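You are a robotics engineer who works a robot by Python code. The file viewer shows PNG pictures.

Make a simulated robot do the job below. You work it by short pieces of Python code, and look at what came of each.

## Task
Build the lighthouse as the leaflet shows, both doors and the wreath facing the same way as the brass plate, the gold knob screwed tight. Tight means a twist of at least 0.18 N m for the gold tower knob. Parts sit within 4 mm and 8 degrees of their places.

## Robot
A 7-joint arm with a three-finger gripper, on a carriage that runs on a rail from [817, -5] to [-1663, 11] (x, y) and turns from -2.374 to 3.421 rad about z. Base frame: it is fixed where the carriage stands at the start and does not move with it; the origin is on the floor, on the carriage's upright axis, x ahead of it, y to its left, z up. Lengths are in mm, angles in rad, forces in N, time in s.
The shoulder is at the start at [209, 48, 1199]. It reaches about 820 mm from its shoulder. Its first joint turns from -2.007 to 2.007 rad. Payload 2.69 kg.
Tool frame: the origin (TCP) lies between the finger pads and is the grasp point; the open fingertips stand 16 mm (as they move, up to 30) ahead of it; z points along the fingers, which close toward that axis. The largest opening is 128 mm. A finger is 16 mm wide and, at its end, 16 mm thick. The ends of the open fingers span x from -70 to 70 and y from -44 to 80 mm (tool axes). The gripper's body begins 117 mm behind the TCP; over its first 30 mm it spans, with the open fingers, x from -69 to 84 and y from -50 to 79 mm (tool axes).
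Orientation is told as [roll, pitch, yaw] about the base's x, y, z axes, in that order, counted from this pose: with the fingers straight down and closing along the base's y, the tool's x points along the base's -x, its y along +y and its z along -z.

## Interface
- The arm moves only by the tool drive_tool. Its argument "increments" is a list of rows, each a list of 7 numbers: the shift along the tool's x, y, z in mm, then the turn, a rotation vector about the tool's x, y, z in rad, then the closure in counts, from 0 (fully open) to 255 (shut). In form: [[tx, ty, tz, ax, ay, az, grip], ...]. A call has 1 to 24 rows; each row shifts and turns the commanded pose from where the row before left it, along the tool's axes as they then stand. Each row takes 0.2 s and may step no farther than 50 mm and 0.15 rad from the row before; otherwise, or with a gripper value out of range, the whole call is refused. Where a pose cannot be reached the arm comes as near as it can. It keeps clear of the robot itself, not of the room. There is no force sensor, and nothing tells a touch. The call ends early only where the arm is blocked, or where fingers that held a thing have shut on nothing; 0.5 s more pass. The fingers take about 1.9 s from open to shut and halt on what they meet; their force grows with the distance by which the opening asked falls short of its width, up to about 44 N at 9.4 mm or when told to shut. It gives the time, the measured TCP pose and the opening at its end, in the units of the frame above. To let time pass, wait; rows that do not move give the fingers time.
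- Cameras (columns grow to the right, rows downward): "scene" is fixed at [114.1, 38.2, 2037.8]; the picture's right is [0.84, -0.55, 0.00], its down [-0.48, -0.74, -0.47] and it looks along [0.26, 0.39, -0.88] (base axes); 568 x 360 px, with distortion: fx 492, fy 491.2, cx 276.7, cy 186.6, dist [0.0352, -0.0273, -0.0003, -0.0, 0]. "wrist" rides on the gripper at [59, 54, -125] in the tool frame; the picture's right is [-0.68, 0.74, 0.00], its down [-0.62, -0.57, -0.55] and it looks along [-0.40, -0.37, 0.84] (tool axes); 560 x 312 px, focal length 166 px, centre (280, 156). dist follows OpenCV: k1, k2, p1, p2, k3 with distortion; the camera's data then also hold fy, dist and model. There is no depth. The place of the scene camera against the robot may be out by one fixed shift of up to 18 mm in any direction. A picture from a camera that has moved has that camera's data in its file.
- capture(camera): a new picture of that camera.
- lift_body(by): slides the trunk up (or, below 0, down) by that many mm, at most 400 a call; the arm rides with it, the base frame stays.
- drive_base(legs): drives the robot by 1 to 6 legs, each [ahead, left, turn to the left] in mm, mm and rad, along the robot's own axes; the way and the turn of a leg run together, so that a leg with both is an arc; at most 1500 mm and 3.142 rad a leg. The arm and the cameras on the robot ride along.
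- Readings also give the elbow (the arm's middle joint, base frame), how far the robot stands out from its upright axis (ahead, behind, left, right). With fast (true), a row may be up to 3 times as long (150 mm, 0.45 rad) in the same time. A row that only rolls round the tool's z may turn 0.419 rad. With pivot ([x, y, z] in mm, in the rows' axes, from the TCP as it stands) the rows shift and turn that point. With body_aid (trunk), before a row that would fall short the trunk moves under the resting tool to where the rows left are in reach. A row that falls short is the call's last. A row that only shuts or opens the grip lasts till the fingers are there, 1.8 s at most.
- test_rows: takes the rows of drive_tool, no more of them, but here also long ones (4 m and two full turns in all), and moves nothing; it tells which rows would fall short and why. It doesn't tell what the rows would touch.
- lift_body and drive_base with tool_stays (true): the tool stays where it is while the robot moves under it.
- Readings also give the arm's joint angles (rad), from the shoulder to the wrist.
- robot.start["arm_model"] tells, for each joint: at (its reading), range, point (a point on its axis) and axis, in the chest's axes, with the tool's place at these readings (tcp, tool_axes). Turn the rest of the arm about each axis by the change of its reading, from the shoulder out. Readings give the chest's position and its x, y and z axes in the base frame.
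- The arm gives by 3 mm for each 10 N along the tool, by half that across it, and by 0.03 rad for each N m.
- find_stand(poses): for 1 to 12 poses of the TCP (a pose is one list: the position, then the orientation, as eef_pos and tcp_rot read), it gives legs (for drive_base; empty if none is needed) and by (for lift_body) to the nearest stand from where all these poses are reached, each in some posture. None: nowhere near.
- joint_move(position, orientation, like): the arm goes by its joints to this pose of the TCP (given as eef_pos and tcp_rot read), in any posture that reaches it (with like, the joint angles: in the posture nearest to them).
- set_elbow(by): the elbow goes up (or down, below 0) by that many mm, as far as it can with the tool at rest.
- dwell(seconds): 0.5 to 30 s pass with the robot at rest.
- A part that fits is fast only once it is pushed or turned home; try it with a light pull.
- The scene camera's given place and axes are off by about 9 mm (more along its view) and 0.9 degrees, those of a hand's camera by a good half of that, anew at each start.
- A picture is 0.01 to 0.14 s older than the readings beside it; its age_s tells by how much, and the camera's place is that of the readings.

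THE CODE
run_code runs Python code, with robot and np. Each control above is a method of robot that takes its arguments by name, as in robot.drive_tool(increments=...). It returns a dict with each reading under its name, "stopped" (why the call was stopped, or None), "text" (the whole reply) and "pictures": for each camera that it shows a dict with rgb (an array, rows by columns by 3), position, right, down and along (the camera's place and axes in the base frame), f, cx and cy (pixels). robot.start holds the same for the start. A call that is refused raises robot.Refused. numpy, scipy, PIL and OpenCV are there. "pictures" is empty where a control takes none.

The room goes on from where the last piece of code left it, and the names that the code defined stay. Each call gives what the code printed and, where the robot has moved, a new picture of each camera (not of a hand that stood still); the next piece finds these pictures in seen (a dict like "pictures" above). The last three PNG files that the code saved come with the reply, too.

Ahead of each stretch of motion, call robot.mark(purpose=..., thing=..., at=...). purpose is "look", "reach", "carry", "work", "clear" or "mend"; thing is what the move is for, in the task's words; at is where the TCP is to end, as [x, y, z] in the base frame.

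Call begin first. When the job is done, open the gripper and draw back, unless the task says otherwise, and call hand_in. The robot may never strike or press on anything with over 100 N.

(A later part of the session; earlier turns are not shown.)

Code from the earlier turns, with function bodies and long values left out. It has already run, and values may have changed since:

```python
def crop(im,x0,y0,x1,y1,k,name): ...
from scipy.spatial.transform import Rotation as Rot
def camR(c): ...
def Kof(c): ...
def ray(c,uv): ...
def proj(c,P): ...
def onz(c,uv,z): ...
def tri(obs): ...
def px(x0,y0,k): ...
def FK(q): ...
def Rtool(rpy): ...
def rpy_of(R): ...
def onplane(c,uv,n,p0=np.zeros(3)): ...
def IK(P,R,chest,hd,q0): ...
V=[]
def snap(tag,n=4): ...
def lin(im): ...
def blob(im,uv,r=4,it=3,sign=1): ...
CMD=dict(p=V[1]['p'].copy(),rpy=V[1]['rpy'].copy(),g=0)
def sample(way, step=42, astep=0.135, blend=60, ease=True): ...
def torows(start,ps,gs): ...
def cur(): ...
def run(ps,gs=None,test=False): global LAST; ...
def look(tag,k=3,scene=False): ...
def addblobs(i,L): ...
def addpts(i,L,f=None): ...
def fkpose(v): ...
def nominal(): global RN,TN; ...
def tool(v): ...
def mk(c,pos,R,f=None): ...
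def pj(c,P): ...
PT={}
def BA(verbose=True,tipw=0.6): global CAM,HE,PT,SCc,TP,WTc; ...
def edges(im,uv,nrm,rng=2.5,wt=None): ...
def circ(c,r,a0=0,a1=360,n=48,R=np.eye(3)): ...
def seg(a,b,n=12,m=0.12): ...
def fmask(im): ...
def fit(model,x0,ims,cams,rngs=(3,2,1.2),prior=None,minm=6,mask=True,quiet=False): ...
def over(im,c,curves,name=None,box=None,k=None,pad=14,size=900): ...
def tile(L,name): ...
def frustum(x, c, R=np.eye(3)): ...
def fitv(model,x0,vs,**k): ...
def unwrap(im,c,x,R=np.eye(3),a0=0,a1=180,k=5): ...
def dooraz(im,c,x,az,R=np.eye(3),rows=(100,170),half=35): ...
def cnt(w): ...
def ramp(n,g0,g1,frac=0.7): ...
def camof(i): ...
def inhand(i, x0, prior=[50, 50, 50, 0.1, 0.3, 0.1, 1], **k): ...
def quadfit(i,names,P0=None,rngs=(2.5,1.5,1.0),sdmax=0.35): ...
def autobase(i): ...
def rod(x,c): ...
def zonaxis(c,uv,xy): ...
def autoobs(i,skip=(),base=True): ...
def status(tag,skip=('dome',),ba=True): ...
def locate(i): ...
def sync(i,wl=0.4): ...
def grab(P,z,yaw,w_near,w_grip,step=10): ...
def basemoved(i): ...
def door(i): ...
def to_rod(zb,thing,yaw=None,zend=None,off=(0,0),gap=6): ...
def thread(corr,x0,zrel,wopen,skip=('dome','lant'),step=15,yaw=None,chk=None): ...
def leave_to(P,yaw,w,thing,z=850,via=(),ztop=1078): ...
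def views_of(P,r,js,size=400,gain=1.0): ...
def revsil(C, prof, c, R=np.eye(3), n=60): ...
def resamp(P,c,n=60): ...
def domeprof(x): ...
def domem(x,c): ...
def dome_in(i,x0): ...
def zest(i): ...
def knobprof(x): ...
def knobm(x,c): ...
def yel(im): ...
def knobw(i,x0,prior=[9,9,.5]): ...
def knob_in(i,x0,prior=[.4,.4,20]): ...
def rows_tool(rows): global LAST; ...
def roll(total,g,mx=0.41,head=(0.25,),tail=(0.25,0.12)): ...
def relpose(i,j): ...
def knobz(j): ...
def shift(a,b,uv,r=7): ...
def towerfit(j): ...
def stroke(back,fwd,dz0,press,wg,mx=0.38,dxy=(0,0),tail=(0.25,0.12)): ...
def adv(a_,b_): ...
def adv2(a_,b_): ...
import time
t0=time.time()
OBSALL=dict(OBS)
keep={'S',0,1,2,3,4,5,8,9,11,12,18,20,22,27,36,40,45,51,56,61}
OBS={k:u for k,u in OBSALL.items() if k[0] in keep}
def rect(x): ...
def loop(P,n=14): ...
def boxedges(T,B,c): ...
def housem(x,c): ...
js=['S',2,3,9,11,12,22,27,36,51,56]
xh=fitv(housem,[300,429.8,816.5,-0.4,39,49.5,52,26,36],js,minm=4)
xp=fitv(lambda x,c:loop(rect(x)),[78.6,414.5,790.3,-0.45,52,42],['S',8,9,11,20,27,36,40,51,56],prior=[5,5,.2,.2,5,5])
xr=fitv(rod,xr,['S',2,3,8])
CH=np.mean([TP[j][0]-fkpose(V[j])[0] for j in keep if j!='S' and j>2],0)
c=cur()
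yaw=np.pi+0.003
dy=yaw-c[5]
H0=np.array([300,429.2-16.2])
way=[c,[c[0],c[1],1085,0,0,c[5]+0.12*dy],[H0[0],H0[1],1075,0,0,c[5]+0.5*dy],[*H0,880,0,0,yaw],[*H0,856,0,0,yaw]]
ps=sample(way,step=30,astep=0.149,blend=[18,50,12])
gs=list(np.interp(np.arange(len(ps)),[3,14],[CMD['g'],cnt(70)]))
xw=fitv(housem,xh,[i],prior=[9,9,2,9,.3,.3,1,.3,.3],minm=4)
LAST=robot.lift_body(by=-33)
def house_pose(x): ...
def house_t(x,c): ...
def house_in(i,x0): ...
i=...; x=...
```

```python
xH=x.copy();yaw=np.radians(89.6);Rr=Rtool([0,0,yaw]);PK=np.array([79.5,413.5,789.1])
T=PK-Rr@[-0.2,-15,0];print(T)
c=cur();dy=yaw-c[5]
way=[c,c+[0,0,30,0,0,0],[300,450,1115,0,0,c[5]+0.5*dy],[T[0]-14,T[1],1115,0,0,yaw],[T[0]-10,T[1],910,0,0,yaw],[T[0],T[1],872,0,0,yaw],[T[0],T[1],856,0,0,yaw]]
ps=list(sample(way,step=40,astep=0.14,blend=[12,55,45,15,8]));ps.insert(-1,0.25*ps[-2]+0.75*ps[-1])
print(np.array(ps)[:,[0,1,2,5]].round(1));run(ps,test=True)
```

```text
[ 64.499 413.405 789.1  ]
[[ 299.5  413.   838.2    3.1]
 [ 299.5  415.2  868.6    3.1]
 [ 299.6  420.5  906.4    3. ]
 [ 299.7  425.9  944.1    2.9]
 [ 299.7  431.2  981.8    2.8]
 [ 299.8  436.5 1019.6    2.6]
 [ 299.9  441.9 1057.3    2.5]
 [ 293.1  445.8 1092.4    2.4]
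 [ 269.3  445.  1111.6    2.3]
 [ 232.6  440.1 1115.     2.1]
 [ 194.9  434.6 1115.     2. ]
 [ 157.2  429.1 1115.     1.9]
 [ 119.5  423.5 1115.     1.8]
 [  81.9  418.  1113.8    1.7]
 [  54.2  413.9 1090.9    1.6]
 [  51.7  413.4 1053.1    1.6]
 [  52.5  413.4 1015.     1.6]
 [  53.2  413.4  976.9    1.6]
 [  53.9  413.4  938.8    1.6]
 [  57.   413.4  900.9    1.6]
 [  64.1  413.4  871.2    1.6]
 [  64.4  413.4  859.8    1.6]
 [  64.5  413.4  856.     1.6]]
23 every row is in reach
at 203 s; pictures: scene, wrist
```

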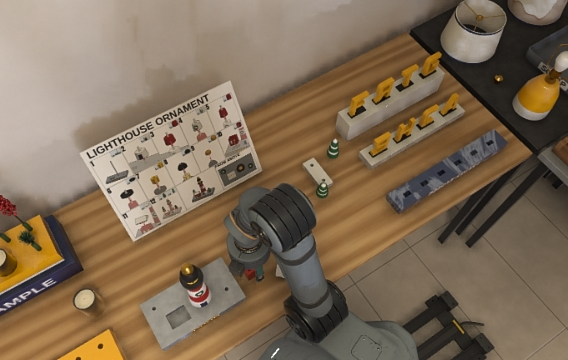

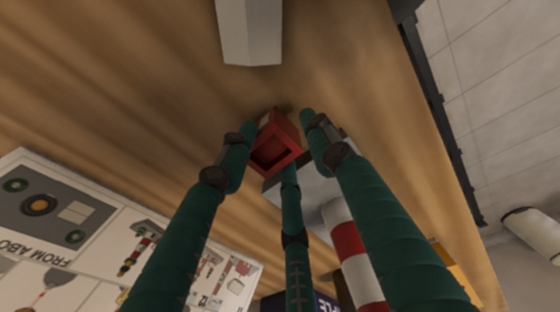

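```python
robot.mark(purpose='carry',thing='red house',at=[64.5,413.4,840])
run(ps)
i=status('house over pocket',skip=('p1','p2','p3','p4','hR','b2','b3'));x=house_in(i,xH*[1,1,1,0,0,1,1])
xq=fitv(lambda x,c:loop(rect(x))[2:],xp,[i],prior=[3,3,.1,.1,.05,.05],rngs=(1.5,1))
C,R=house_pose(x);p,Rt=TP[i];print('house top',p+Rt@C,'bottom',p+Rt@(C+[0,0,51]),'ang',np.degrees(rpy_of(Rt)[2])-x[5]-90)
_=over(CAM[i]['rgb']*1.3,CAM[i],loop(rect(xq))+[p+u@Rt.T for u in house_t(x,WTc)],'b.png',pad=20,size=1100)
crop(V[i]['sc'],120,210,270,355,7,'c.png')
```

```text
view 67 house over pocket [ 65.2 414.8 856.3] [-0.003  0.     1.569] grip 46.4 q [-1.583  0.494  0.454  1.963 -0.225  0.843  0.344] t 207.9
   read-cmd [0.701 1.395 0.3  ] [-0.003  0.     0.005] chest [349.9, -1.8, 1045.1]
{}
67 {'b1': [0.2, -0.4], 'b2': [-0.9, 0.2], 'b3': [0.5, -0.5], 'b4': [1.1, -0.1], 'p4': [0.8, -0.7]}
located [ 64.563 414.284 856.359] [-0.003 -0.001  1.568] corr [ 0.5 -0.3  0.3  0.1 -0.1  0.6] n 2 rms 0.67 fk [ 63.848 414.288 857.163] cmd [ 64.499 413.405 856.   ]
fit [  0.26 -14.78   9.7    0.14  -0.11  -0.25  64.49] sd [0.2  0.17 0.4  0.28 0.29 0.27 1.86] n 130 mad 0.1
fit [ 79.46 413.56 788.86  -0.42  51.59  41.18] sd [0.1  0.12 0.1  0.1  0.05 0.05] n 24 mad 0.0
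house top [ 79.377 413.991 846.706] bottom [ 79.537 414.033 795.706] ang 0.08195415319262622
b.png [217, 83, 322, 196] 9
at 208 s; pictures: scene, wrist, a.png, b.png, c.png
```

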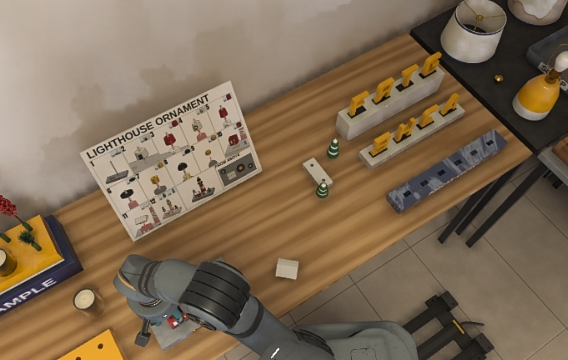

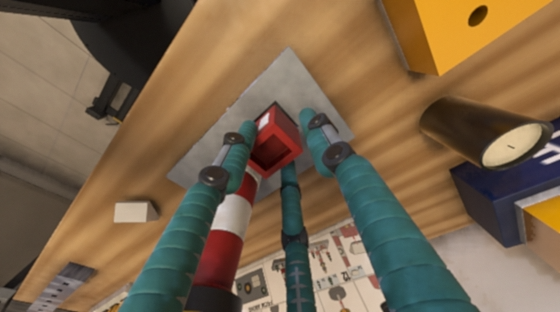

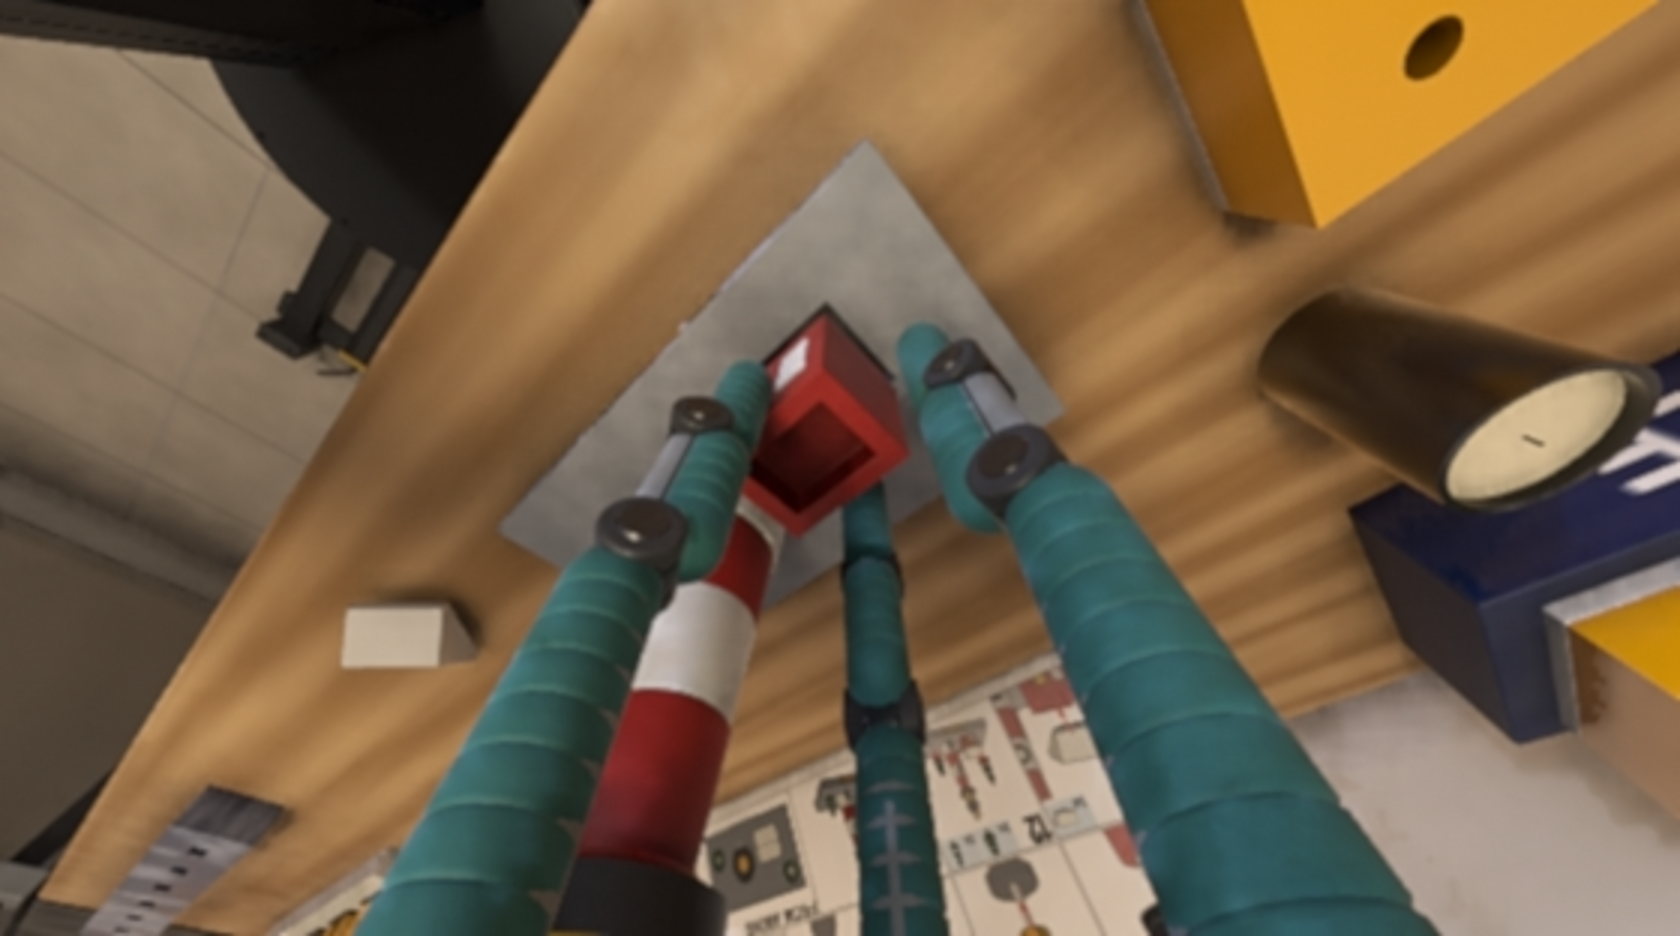

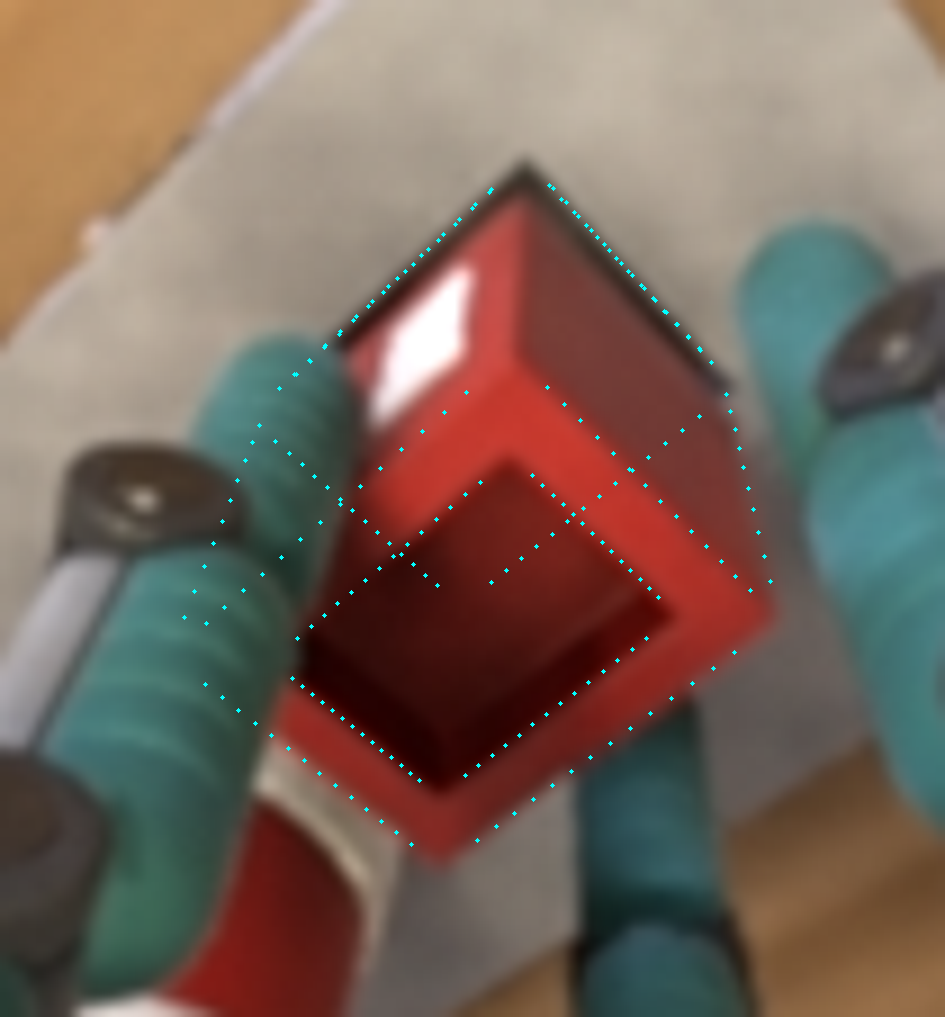

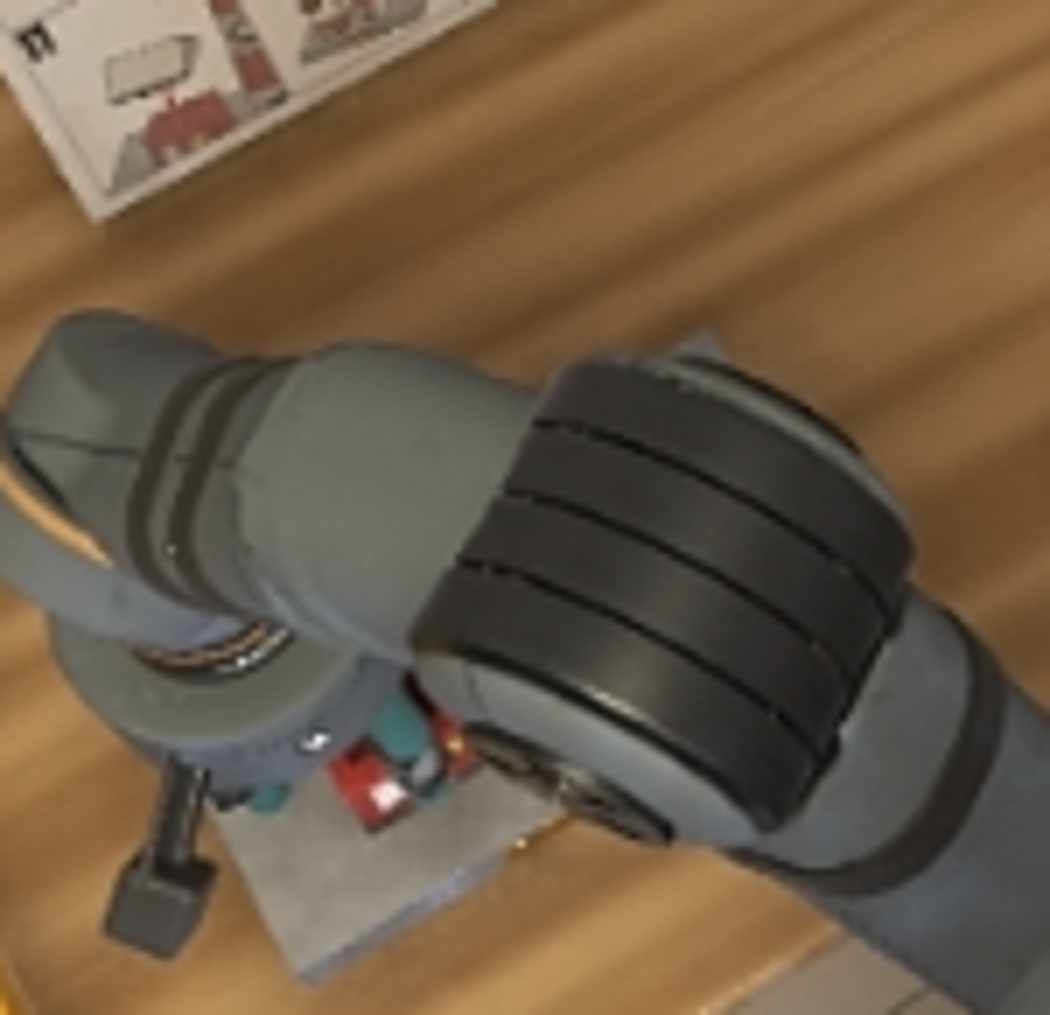

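```python
# pocket depth from earlier views
for j,ed in ((2,[3]),(3,[2]),(11,[3]),(12,[3])):
    print(j,end=' ');_=fitv(lambda x,c:[loop(rect([*xp[:2],x[0],*xp[3:]]))[e] for e in ed],[779.],[j],rngs=(1.5,1))
i0=i;c=cur()+[0,-0.3,0,0,0,-0.006]
run([c+[0,0,-z,0,0,0] for z in (1,3,5,7,9,10.5,12)])
i=status('house entering',skip=('p1','p2','p3','p4','hR','b2','b3'));x=house_in(i,[0.26,-14.8,9.7,0,0,-0.2,48]);print(zest(i)-zest(i0))
crop(V[i]['w']['rgb']*1.2,215,75,335,195,8,'a.png')
```

```text
2 fit [777.35] sd [0.27] n 11 mad 0.07
3 fit [777.52] sd [0.45] n 10 mad 0.01
11 fit [776.99] sd [0.39] n 13 mad 0.09
12 fit [776.32] sd [0.36] n 14 mad 0.1
view 68 house entering [ 63.8 412.5 845.2] [-0.002  0.002  1.559] grip 46.4 q [-1.59   0.501  0.48   1.983 -0.209  0.791  0.367] t 209.6
   read-cmd [-0.699 -0.605  1.2  ] [-0.002  0.002  0.001] chest [349.8, -1.8, 1045.1]
{}
68 {'b1': [-0.3, -1.7], 'b4': [0.8, -0.9], 'p4': [0.1, -2.2]}
located [ 64.205 412.618 845.246] [-0.002 -0.001  1.56 ] corr [0.7 0.2 1.2 0.6 0.1 0.2] n 2 rms 1.31 fk [ 63.856 411.965 844.834] cmd [ 64.499 413.105 844.   ]
fit [  0.25 -14.78   9.68  -0.1   -1.2   -0.61  50.82] sd [0.22 0.22 0.5  0.38 0.48 0.32 1.89] n 128 mad 0.12
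-11.474202879417703
at 210 s; pictures: scene, wrist, a.png
```

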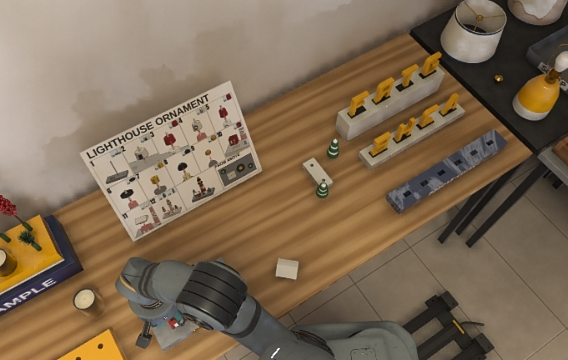

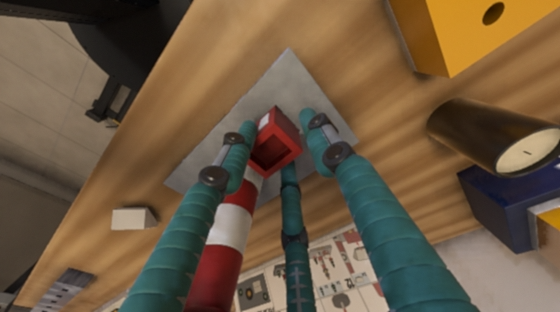

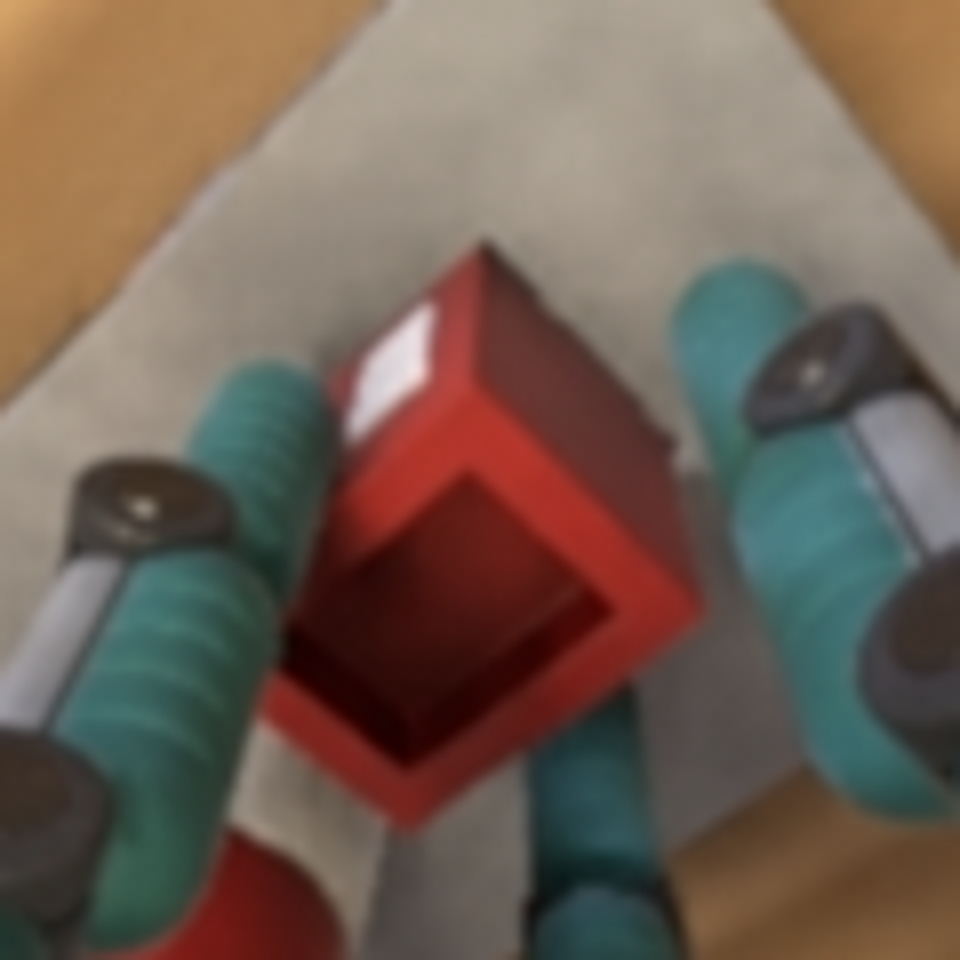

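```python
robot.mark(purpose='work',thing='red house',at=[64.5,413.3,838])
i0=i;c=cur()+[0,0.4,0,0,0,0]
run([c+[0,0,-z,0,0,0] for z in (2,4.5,7,9,10.5)])
i=status('house home',skip=('p1','p2','p3','p4','hR','b2','b3'));x=house_in(i,[0.26,-14.8,9.7,0,0,-0.2,42]);print(zest(i)-zest(i0),zest(i)-x[2])
crop(V[i]['w']['rgb']*1.2,215,75,335,195,8,'a.png')
def roofpts(x):  # cx,cy,z eave,ang,len,wid,rise,edge
    R=Rot.from_euler('z',x[3],degrees=True).as_matrix();L,W,H,e=x[4]/2,x[5]/2,x[6],x[7]
    return np.array(x[:3])+np.array([[sx*L,y,z] for sx in (-1,1) for y,z in ((-W,-e),(-W,0),(0,H),(W,0),(W,-e))])@R.T
FACES=[[0,1,2,3,4],[5,6,7,8,9]]+[[j,(j+1)%5,5+(j+1)%5,5+j] for j in range(5)]
def polyedges(P,c,minlen=6):
    C=P.mean(0);E={}
    for f_ in FACES:
        n=np.cross(P[f_[1]]-P[f_[0]],P[f_[2]]-P[f_[1]]);n*=np.sign(n@(P[f_[0]]-C));vis=n@(c['position']-P[f_[0]])>0
        for j in range(len(f_)): e=tuple(sorted((f_[j],f_[j-1])));E[e]=E.get(e,0)+vis
    return [e for e,v_ in E.items() if v_ and np.linalg.norm(P[e[0]]-P[e[1]])>minlen]
x0=[381.6,371.5,776.5,-42.3,56,51,21,1.0]
js=['S',2,3,4,5,9,11,12,18,22,27,28,43,56,64,67]
for j in js:
    if j!='S' and j not in keep and j<64: locate(j)
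ED={id(CAM[j]):polyedges(roofpts(x0),CAM[j]) for j in js}
def roofm(x,c):
    P=roofpts(x);return [seg(P[a_],P[b_],14) for a_,b_ in ED[id(c)]]
xf=fitv(roofm,x0,js,prior=[5,5,3,5,3,3,3,1],minm=4)
tile([over(CAM[j]['rgb']*1.3,CAM[j],roofm(xf,CAM[j]),size=520,pad=5) for j in (4,12,67)],'b.png')
```

```text
view 69 house home [ 63.9 413.1 838.1] [-0.001  0.     1.56 ] grip 46.4 q [-1.592  0.504  0.499  1.988 -0.206  0.763  0.38 ] t 210.7
   read-cmd [-0.599 -0.405  4.6  ] [-0.001  0.     0.002] chest [350.3, -3.0, 1044.3]
{}
69 {'b1': [0.2, -1.0], 'b4': [-0.0, -2.1]}
located [ 64.576 412.466 837.901] [-0.003 -0.002  1.558] corr [ 0.8  1.   0.1  0.3 -0.2 -0.1] n 2 rms 0.87 fk [ 64.415 412.8   837.561] cmd [ 64.499 413.505 833.5  ]
fit [  0.18 -14.82   9.76  -0.08  -0.89  -0.48  44.15] sd [0.23 0.21 0.49 0.38 0.4  0.3  1.54] n 127 mad 0.11
-7.24975054602055 828.1035379259557
located [515.866 433.601 827.272] [0.005 0.001 1.904] corr [-0.2 -0.1 -0.3 -0.3  0.2  0.4] n 1 rms 0.31 fk [515.194 434.318 794.179] cmd [515.85  433.116 828.   ]
located [503.379 525.808 830.13 ] [ 0.     0.003 -2.985] corr [0. 0. 0. 0. 0. 0.] n 0 rms 0.0 fk [503.595 525.238 796.544] cmd [502.9 526.2 830. ]
fit [382.16 371.68 776.74 -42.23  56.08  50.93  20.77  -0.03] sd [0.03 0.02 0.06 0.07 0.05 0.07 0.12 0.13] n 1572 mad 0.2
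at 211 s; pictures: scene, wrist, a.png, b.png
```

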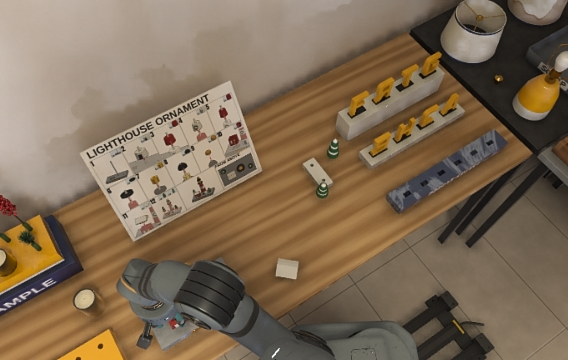

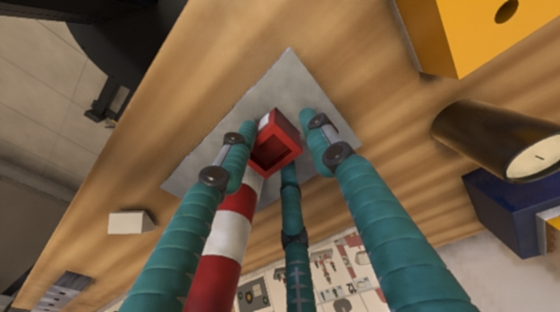

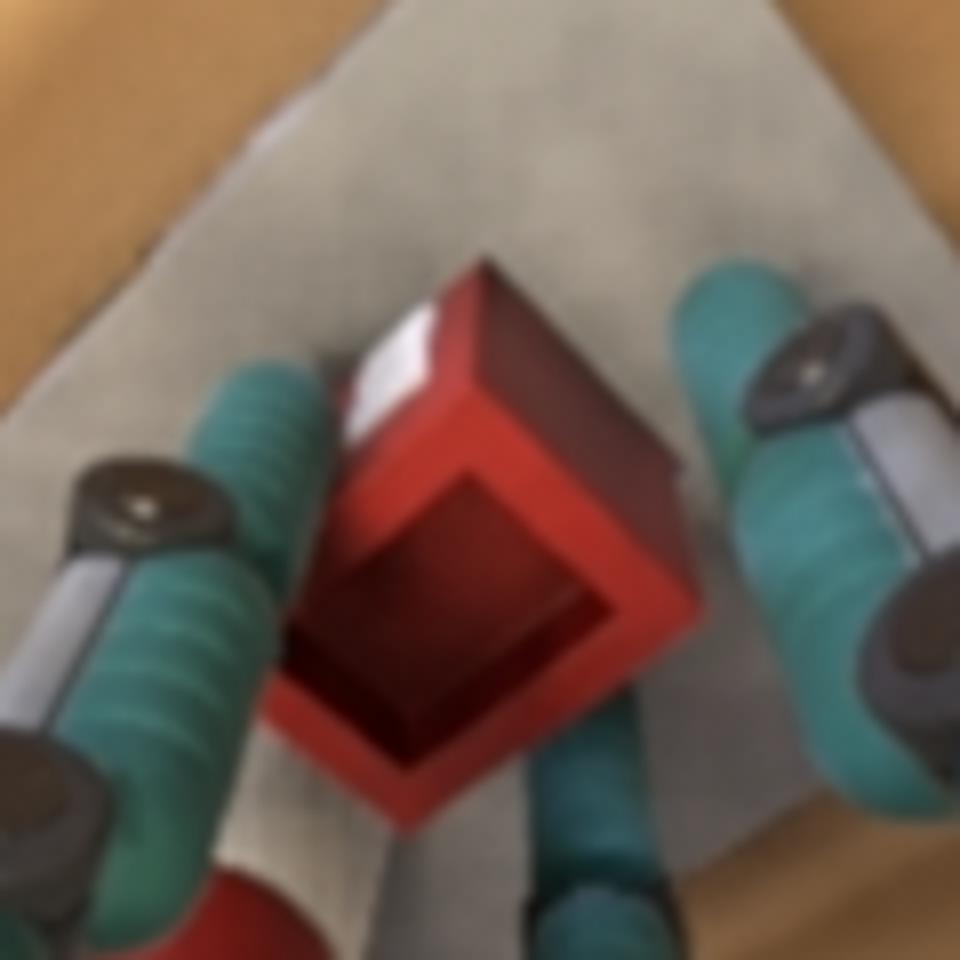

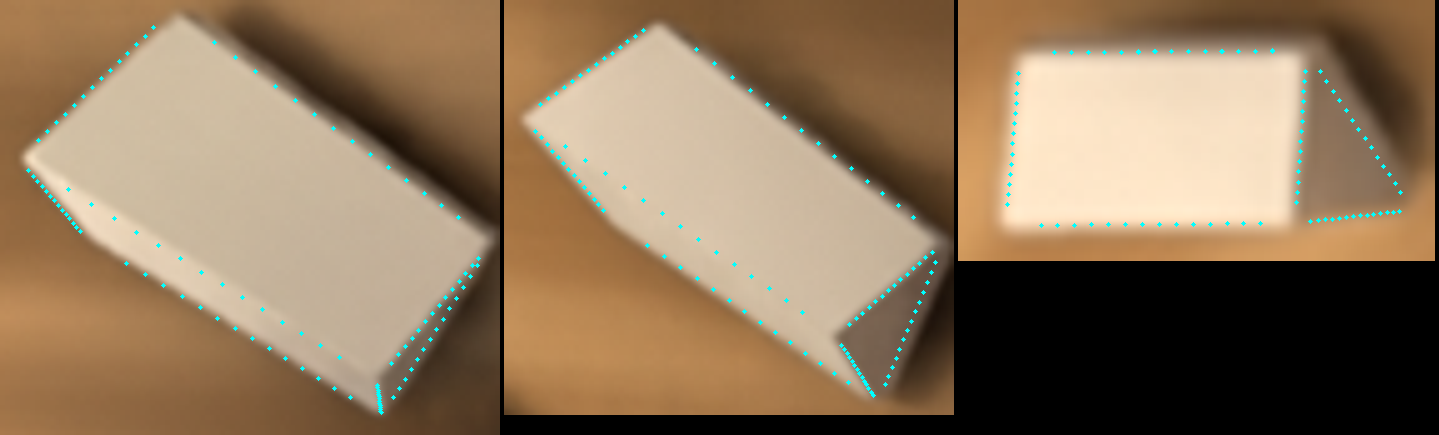

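```python
robot.mark(purpose='clear',thing='red house',at=[52,413,1080])
c=cur()+[0,0,3.5,0,0,0]
run([c,c],[CMD['g'],cnt(66)])
i=status('house released',skip=('p1','p2','p3','p4','hR','b2','b3'))
def house_w(x,c): return loop(rect([*x[:4],49.4,39.7]))+loop(rect([*x[:4],34.8,24.6]))
xHW=fitv(house_w,[79.5,413.3,828.1,-0.4],[i],prior=[3,3,.7,2],minm=4)
yaw=np.radians(47.8);T=xf[:3]-Rtool([0,0,yaw])@[0,-19.0,0];print(T)
c=cur();dy=yaw-c[5]
way=[c,c+[0,0,35,0,0,0],[54,413.5,920,0,0,c[5]],[50,413.5,1085,0,0,c[5]],[300,420,1085,0,0,c[5]+0.6*dy],[T[0],T[1],920,0,0,yaw],[T[0],T[1],836,0,0,yaw]]
ps=sample(way,step=40,astep=0.14,blend=[10,15,40,60,40]);print(len(ps))
robot.mark(purpose='reach',thing='white roof',at=[float(T[0]),float(T[1]),795])
run(ps,list(np.interp(np.arange(len(ps)),[7,14],[CMD['g'],cnt(82)])))
i=status('over roof',skip=('p1','p2','p3','p4','hL','b1','b4'))
ED[id(CAM[i])]=polyedges(roofpts([*xf[:7],3]),CAM[i])
xw=fitv(roofm,xf,[i],prior=[5,5,.7,5,1,1,1,.01],minm=4);print(TP[i][1].T@(xw[:3]-TP[i][0]))
_=over(CAM[i]['rgb']*1.2,CAM[i],roofm(xw,CAM[i]),'b.png',pad=25)
```

```text
view 70 house released [ 65.  412.  837.7] [-0.003  0.     1.56 ] grip 65.9 q [-1.593  0.503  0.496  1.99  -0.206  0.763  0.382] t 211.6
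   read-cmd [ 0.501 -1.505  0.7  ] [-0.003  0.     0.002] chest [349.8, -2.7, 1044.1]
{}
70 {'b4': [1.8, -1.0], 'p4': [0.9, -2.2]}
located [ 63.722 411.688 837.029] [-0.006 -0.002  1.561] corr [ 1.3 -0.3 -0.  -0.1 -0.3  0.7] n 1 rms 1.04 fk [ 63.87  412.059 838.234] cmd [ 64.499 413.505 837.   ]
fit [ 79.02 412.84 828.    -0.22] sd [0.13 0.15 0.28 0.29] n 110 mad 0.11
[368.087 384.442 776.743]
20
view 71 over roof [370.5 386.6 839.3] [ 0.001 -0.001  0.84 ] grip 81.5 q [-1.297  1.189  0.272  2.416 -0.131  0.525  0.175] t 216.1
   read-cmd [2.413 2.158 3.3  ] [ 0.001 -0.001  0.006] chest [349.8, -2.8, 1044.4]
{'blk1': [0.1, 0.1]}
71 {}
located [368.3   385.539 838.711] [0.002 0.    0.838] corr [-0.  -0.1 -0.1 -0.2  0.2 -0.1] n 1 rms 0.12 fk [370.067 386.095 838.782] cmd [368.087 384.442 836.   ]
fit [380.5  371.12 776.81 -42.56  56.09  51.35  21.47  -0.03] sd [0.34 0.08 0.68 0.22 0.25 0.24 0.42 0.01] n 124 mad 0.11
[  2.523 -18.825  61.87 ]
b.png [211, 75, 322, 181] 8
at 216 s; pictures: scene, wrist, a.png, b.png
```

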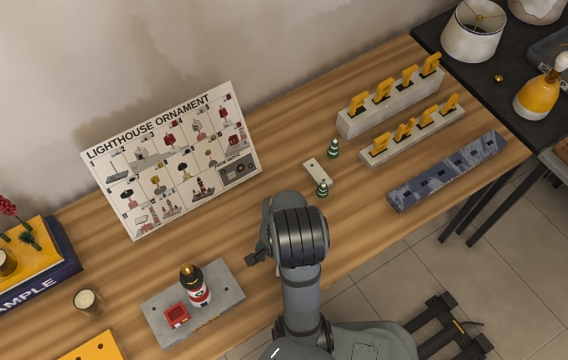

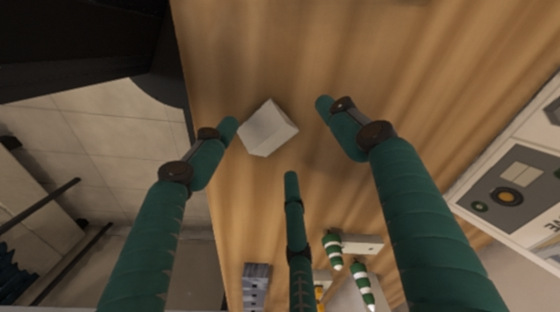

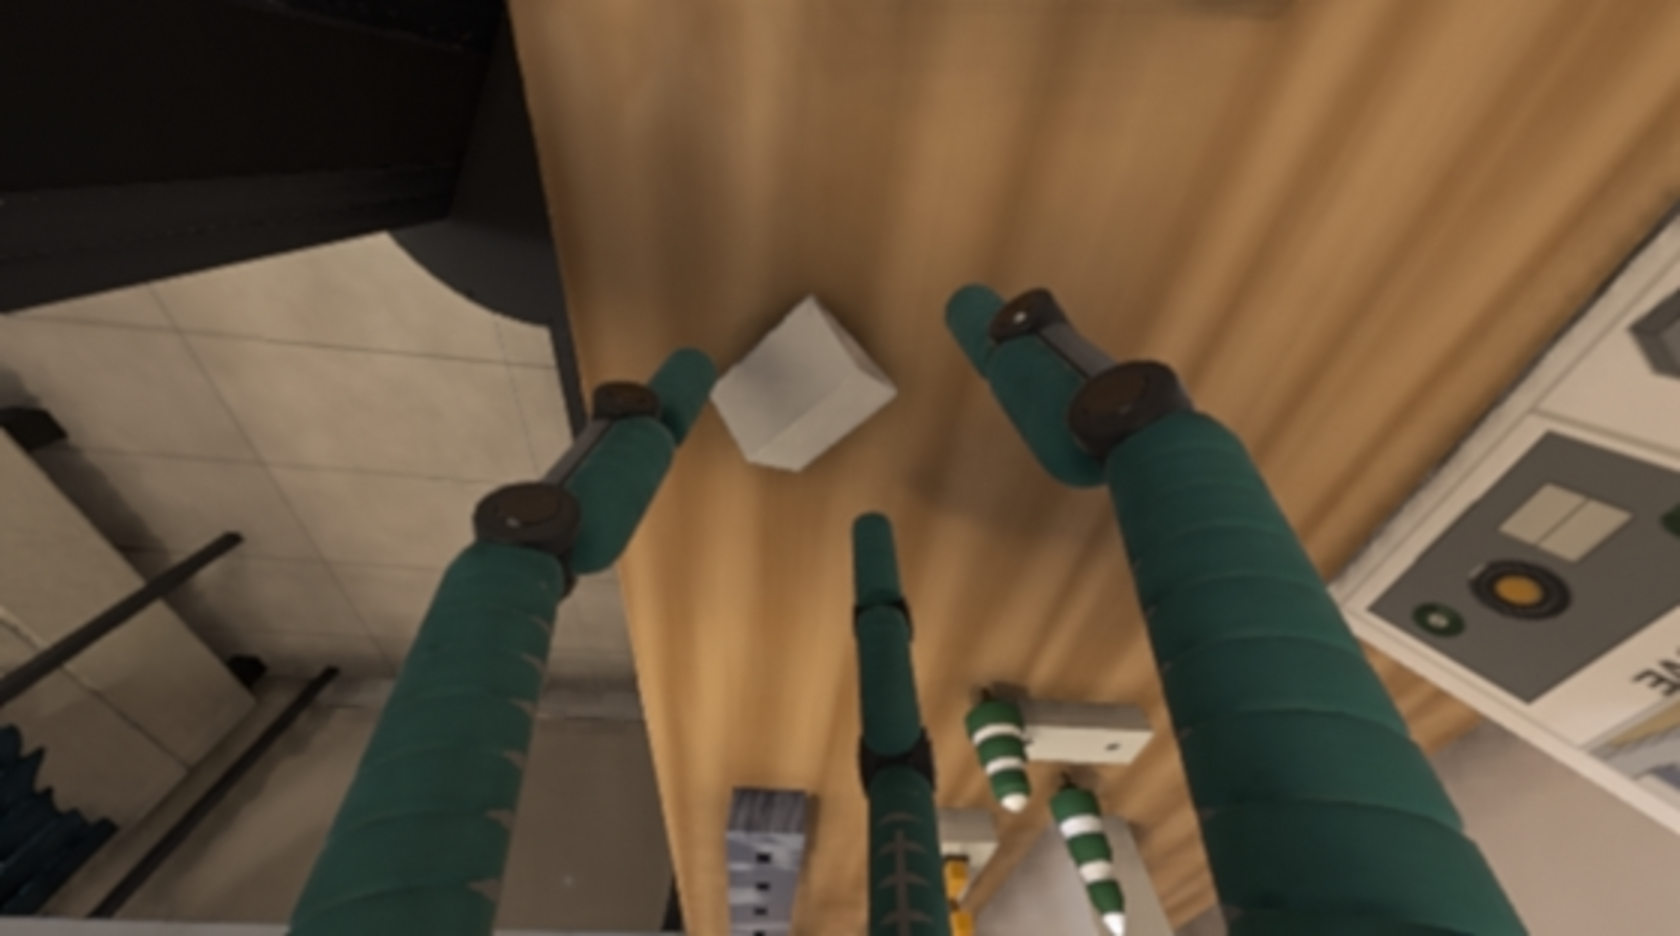

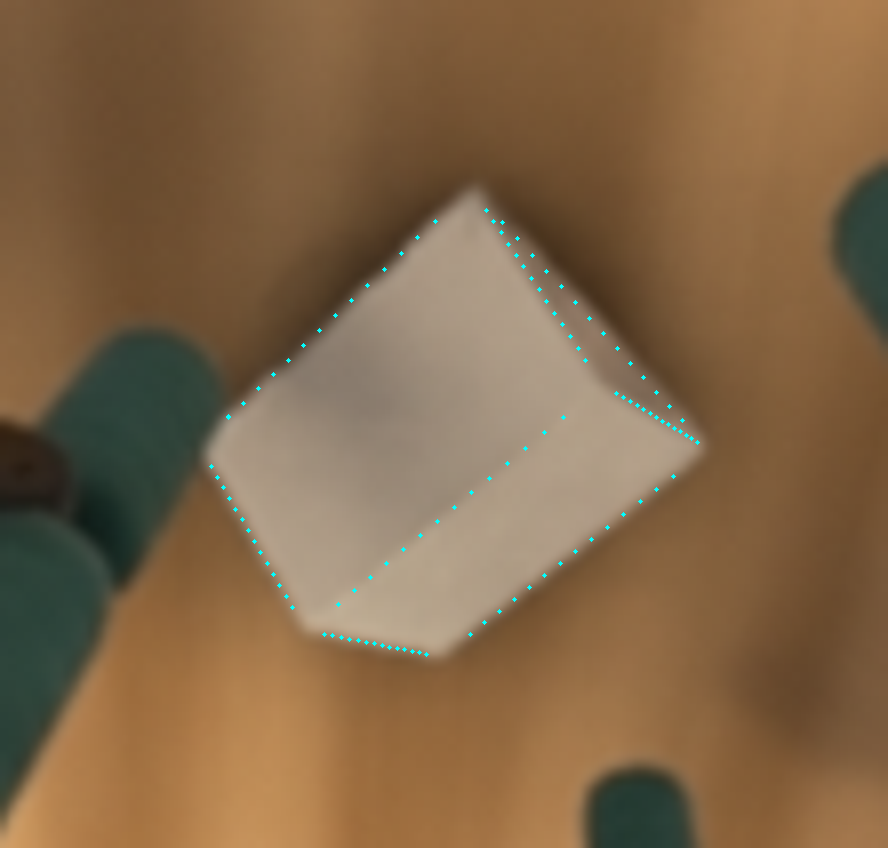

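```python
def roof_t(x,c):
    R=Rot.from_rotvec(np.radians(x[3:6])).as_matrix();P=np.array(x[:3])+(roofpts([0,0,0,90,56.1,51.2,21.2,0.01])*[1,1,-1])@R.T
    return [seg(P[a_],P[b_],14) for a_,b_ in ((1,2),(2,3),(6,7),(7,8),(1,6),(2,7),(3,8))]
def roof_in(i,x0,pr=[9,9,3,3,1,9]): return fit(roof_t,x0,[V[i]['w']['rgb']],[WTc],prior=pr,minm=4)
c=cur();d=TP[i][1]@[1.9,0,0]
t=c+[d[0],d[1],-41.3,0,0,-0.004];m=t+[0,0,24,0,0,0]
run(sample([c,m,t],step=8,blend=8))
i=status('at roof',ba=False);x=roof_in(i,[0,-19,19,0,0,0],[9,9,3,.3,.3,9]);print(zest(i))
if abs(x[0])<3 and abs(zest(i)-795.3)<3:
    dz=zest(i)-795.2
    rows_tool([[x[0]*0.9,0,dz,0,0,0,cnt(68)],[0,0,0,0,0,0,cnt(53)]])
    i=status('roof gripped',ba=False);x=roof_in(i,x);print(zest(i))
_=over(V[i]['w']['rgb']*1.2,WTc,roof_t(x,WTc),'a.png',pad=25)
```

```text
view 72 at roof [367.1 383.1 797.4] [0.001 0.    0.831] grip 81.5 q [-1.435  1.346  0.449  2.381 -0.091  0.361  0.209] t 217.7
   read-cmd [0.285 0.07  2.7  ] [0.001 0.    0.001] chest [350.5, -2.8, 1043.0]
fit [ -1.33 -19.    20.03  -0.41  -0.03  -0.01] sd [0.19 0.29 0.42 0.35 0.22 0.22] n 96 mad 0.09
797.209144310897
view 73 roof gripped [367.6 383.7 794.7] [0.001 0.    0.831] grip 58.0 q [-1.433  1.344  0.454  2.377 -0.089  0.358  0.209] t 223.0
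   read-cmd [-0.022 -0.213  2.009] [0.001 0.    0.001] chest [350.6, -2.7, 1043.0]
fit [  0.01 -18.59  18.43  -0.25  -0.52  -0.4 ] sd [0.23 0.32 0.49 0.41 0.31 0.24] n 74 mad 0.1
795.4362295724856
a.png [205, 92, 328, 204] 7
at 223 s; pictures: scene, wrist, a.png
```

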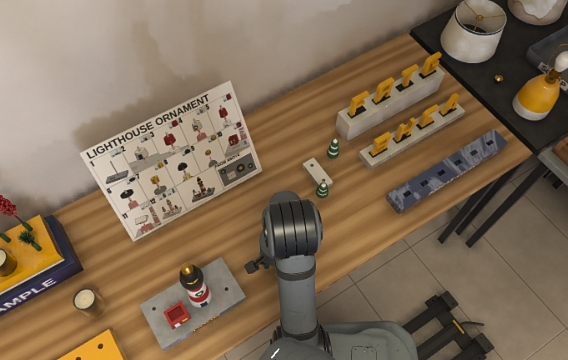

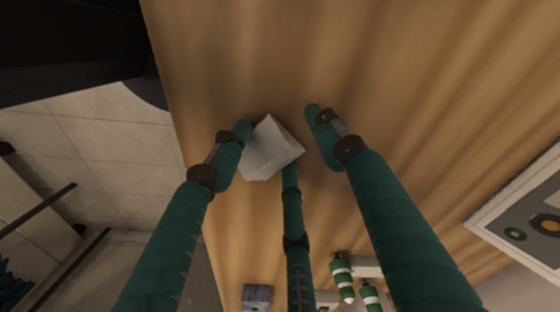

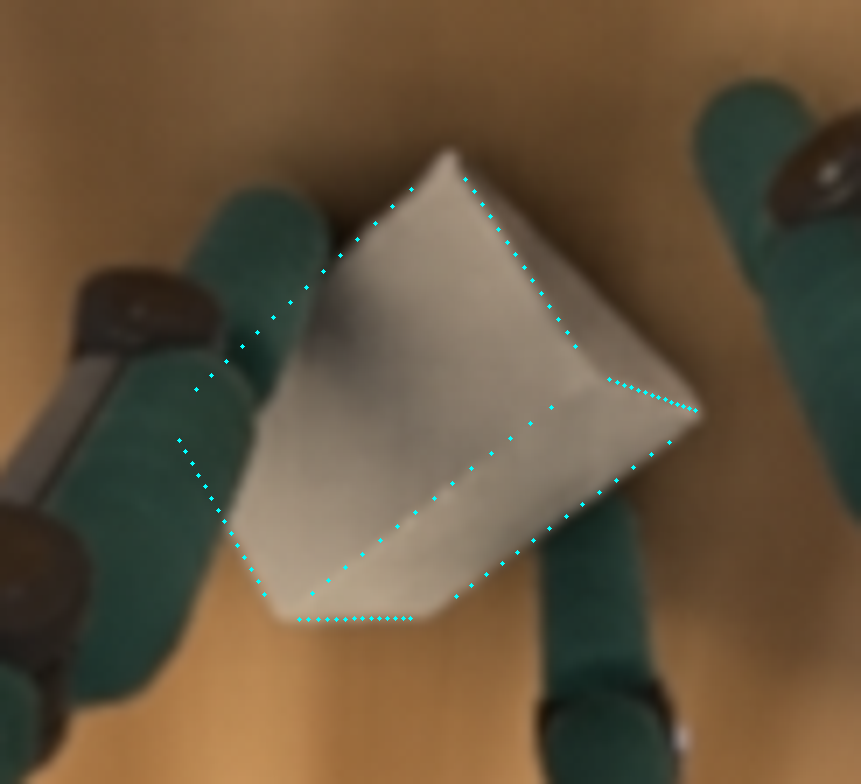

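```python
xR=x.copy();CMD['p'][2]+=1.0
yaw=np.radians(89.6);HC=np.array([79.2,413.0,828.0]);T=HC-Rtool([0,0,yaw])@[0,-18.6,0];print(T)
c=cur();dy=yaw-c[5]
way=[c,c+[0,0,30,0,0,0],[310,440,1088,0,0,c[5]+0.5*dy],[T[0]-12,T[1],1088,0,0,yaw],[T[0]-9,T[1],920,0,0,yaw],[T[0],T[1],882,0,0,yaw],[T[0],T[1],866,0,0,yaw]]
ps=list(sample(way,step=38,astep=0.14,blend=[12,55,42,15,8]));ps.insert(-1,0.25*ps[-2]+0.75*ps[-1]);ps.insert(0,0.7*c+0.3*ps[0]);print(len(ps))
robot.mark(purpose='carry',thing='white roof',at=[float(T[0]),float(T[1]),850])
run(ps)
i=status('roof over house',skip=('p1','p2','p3','p4','hR','b2','b3'));x=roof_in(i,xR)
_=over(V[i]['w']['rgb']*1.1,WTc,roof_t(x,WTc),'b.png',pad=25)
```

```text
[ 60.6  413.13 828.  ]
24
view 74 roof over house [ 59.3 412.  864.4] [-0.005  0.002  1.565] grip 58.0 q [-1.707  0.649  0.473  1.89  -0.243  0.911  0.295] t 228.1
   read-cmd [-1.3  -1.13 -1.6 ] [-0.005  0.002  0.001] chest [349.8, -3.1, 1045.7]
{}
74 {'b1': [0.6, -0.8], 'b4': [0.2, -1.4], 'p4': [0.3, -1.5]}
located [ 58.77  413.227 863.823] [-0.003  0.001  1.565] corr [ 0.9  0.5  0.   0.2 -0.3 -0.6] n 2 rms 0.71 fk [ 58.209 412.05  864.106] cmd [ 60.6  413.13 866.  ]
fit [  0.44 -18.28  17.31  -0.05   0.6   -0.08] sd [0.23 0.33 0.48 0.42 0.27 0.25] n 75 mad 0.08
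b.png [204, 92, 328, 205] 7
at 228 s; pictures: scene, wrist, a.png, b.png
```

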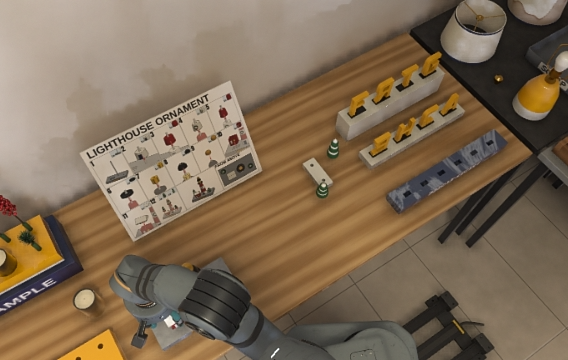

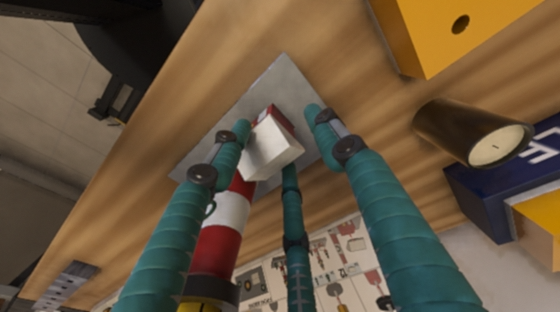

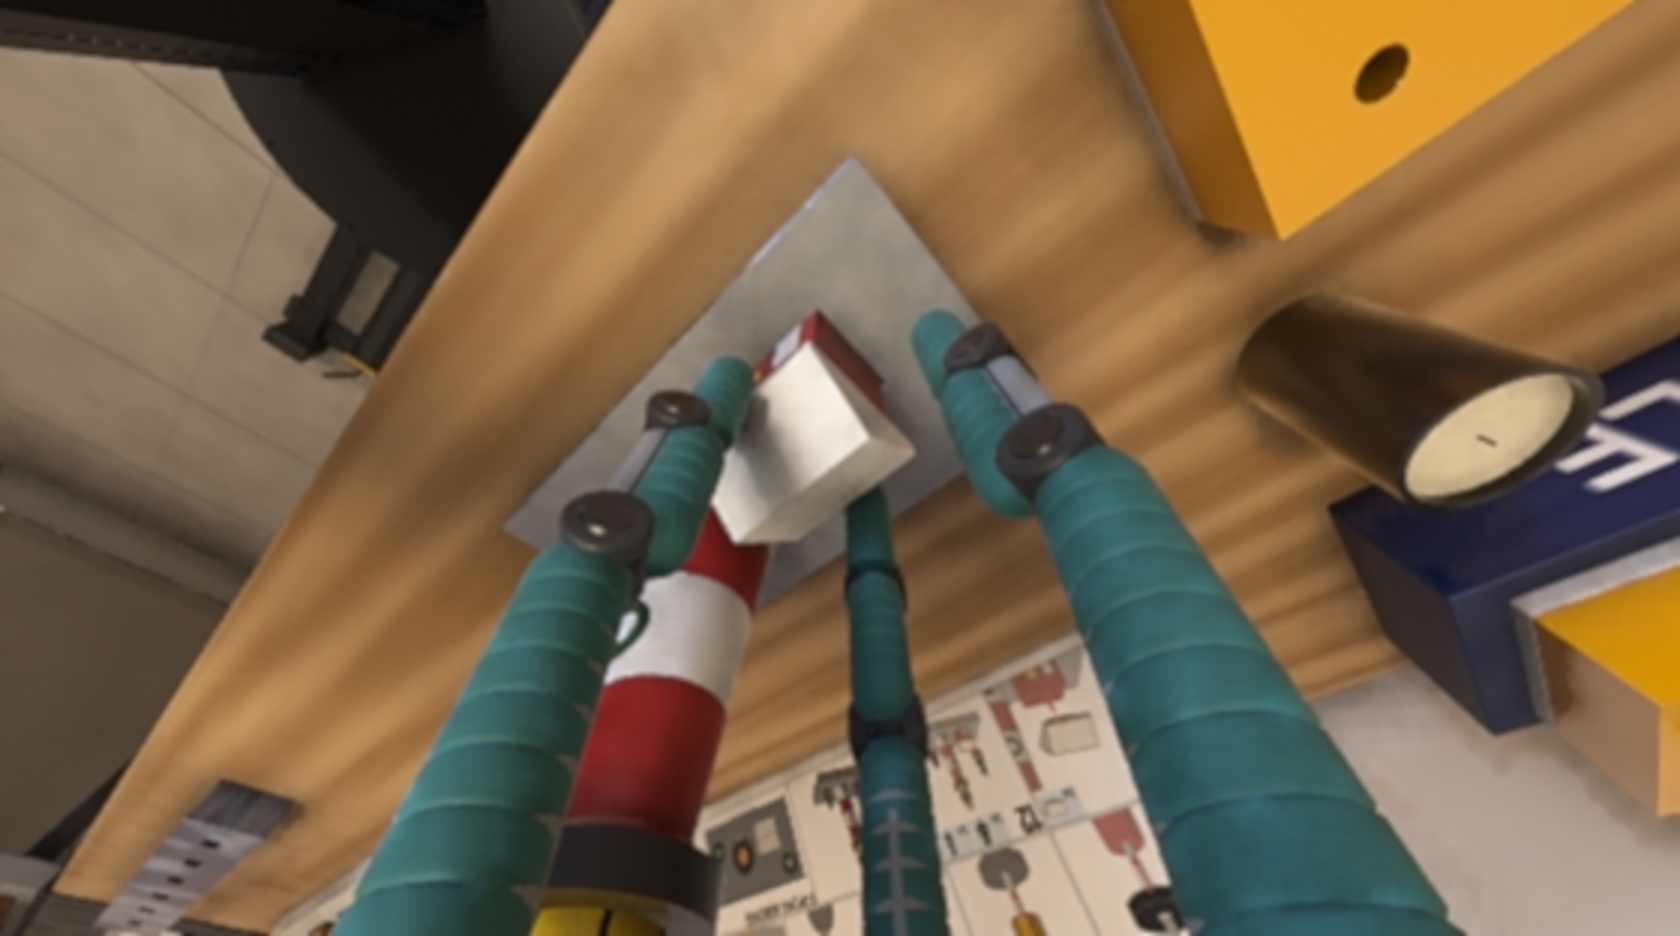

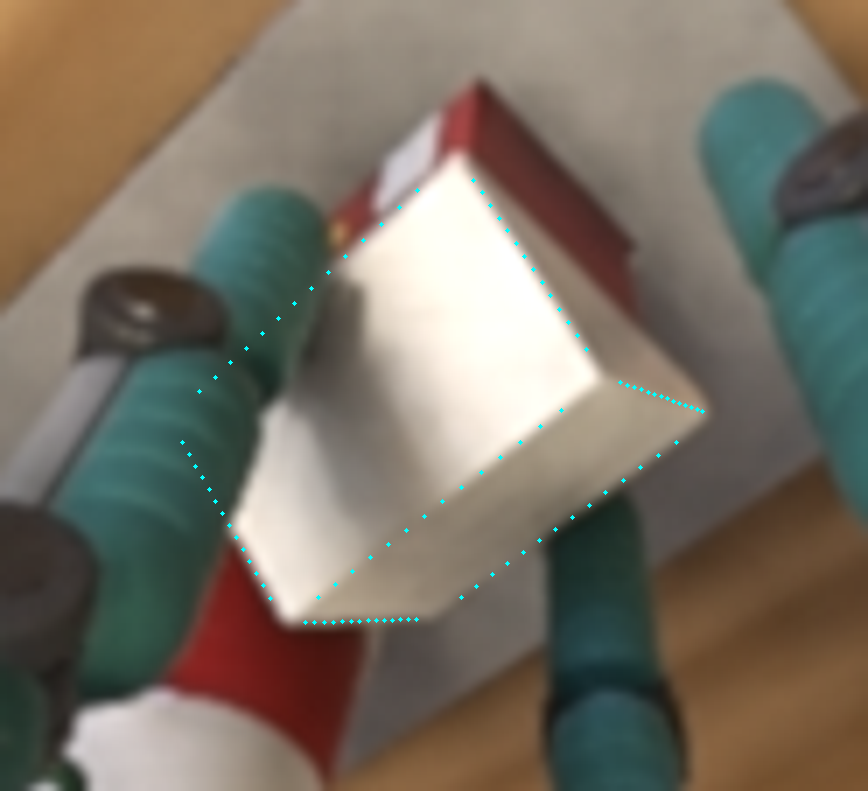

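```python
i0=i;x0=x.copy();c=cur()+[2.0,0.3,0,0,0,0]
run([c+[0,0,-z,0,0,0] for z in (0.5,2,3.5,5,6.5,8,9)])
i=status('roof entering',skip=('p1','p2','p3','p4','hR','b2','b3'));x=roof_in(i,x0);print(zest(i)-zest(i0),zest(i))
_=over(V[i]['w']['rgb']*1.1,WTc,roof_t(x,WTc),'a.png',pad=25)
```

```text
view 75 roof entering [ 62.7 413.5 857.2] [-0.005  0.002  1.565] grip 58.0 q [-1.705  0.656  0.485  1.904 -0.234  0.878  0.297] t 229.9
   read-cmd [0.1  0.07 0.2 ] [-0.005  0.002  0.001] chest [349.7, -3.1, 1045.7]
{}
75 {'b1': [1.2, -0.5], 'b4': [1.1, -1.2], 'p4': [1.4, -1.2]}
located [ 61.88  414.346 855.85 ] [-0.004  0.     1.566] corr [ 1.2 -0.  -0.2 -0.1 -0.4 -0.1] n 2 rms 0.84 fk [ 61.329 413.641 857.286] cmd [ 62.6  413.43 857.  ]
fit [  0.64 -18.05  16.94  -0.28   0.66  -0.18] sd [0.27 0.36 0.55 0.44 0.25 0.25] n 76 mad 0.08
-7.395155659744432 856.6858291971439
a.png [204, 92, 329, 205] 7
at 230 s; pictures: scene, wrist, a.png
```

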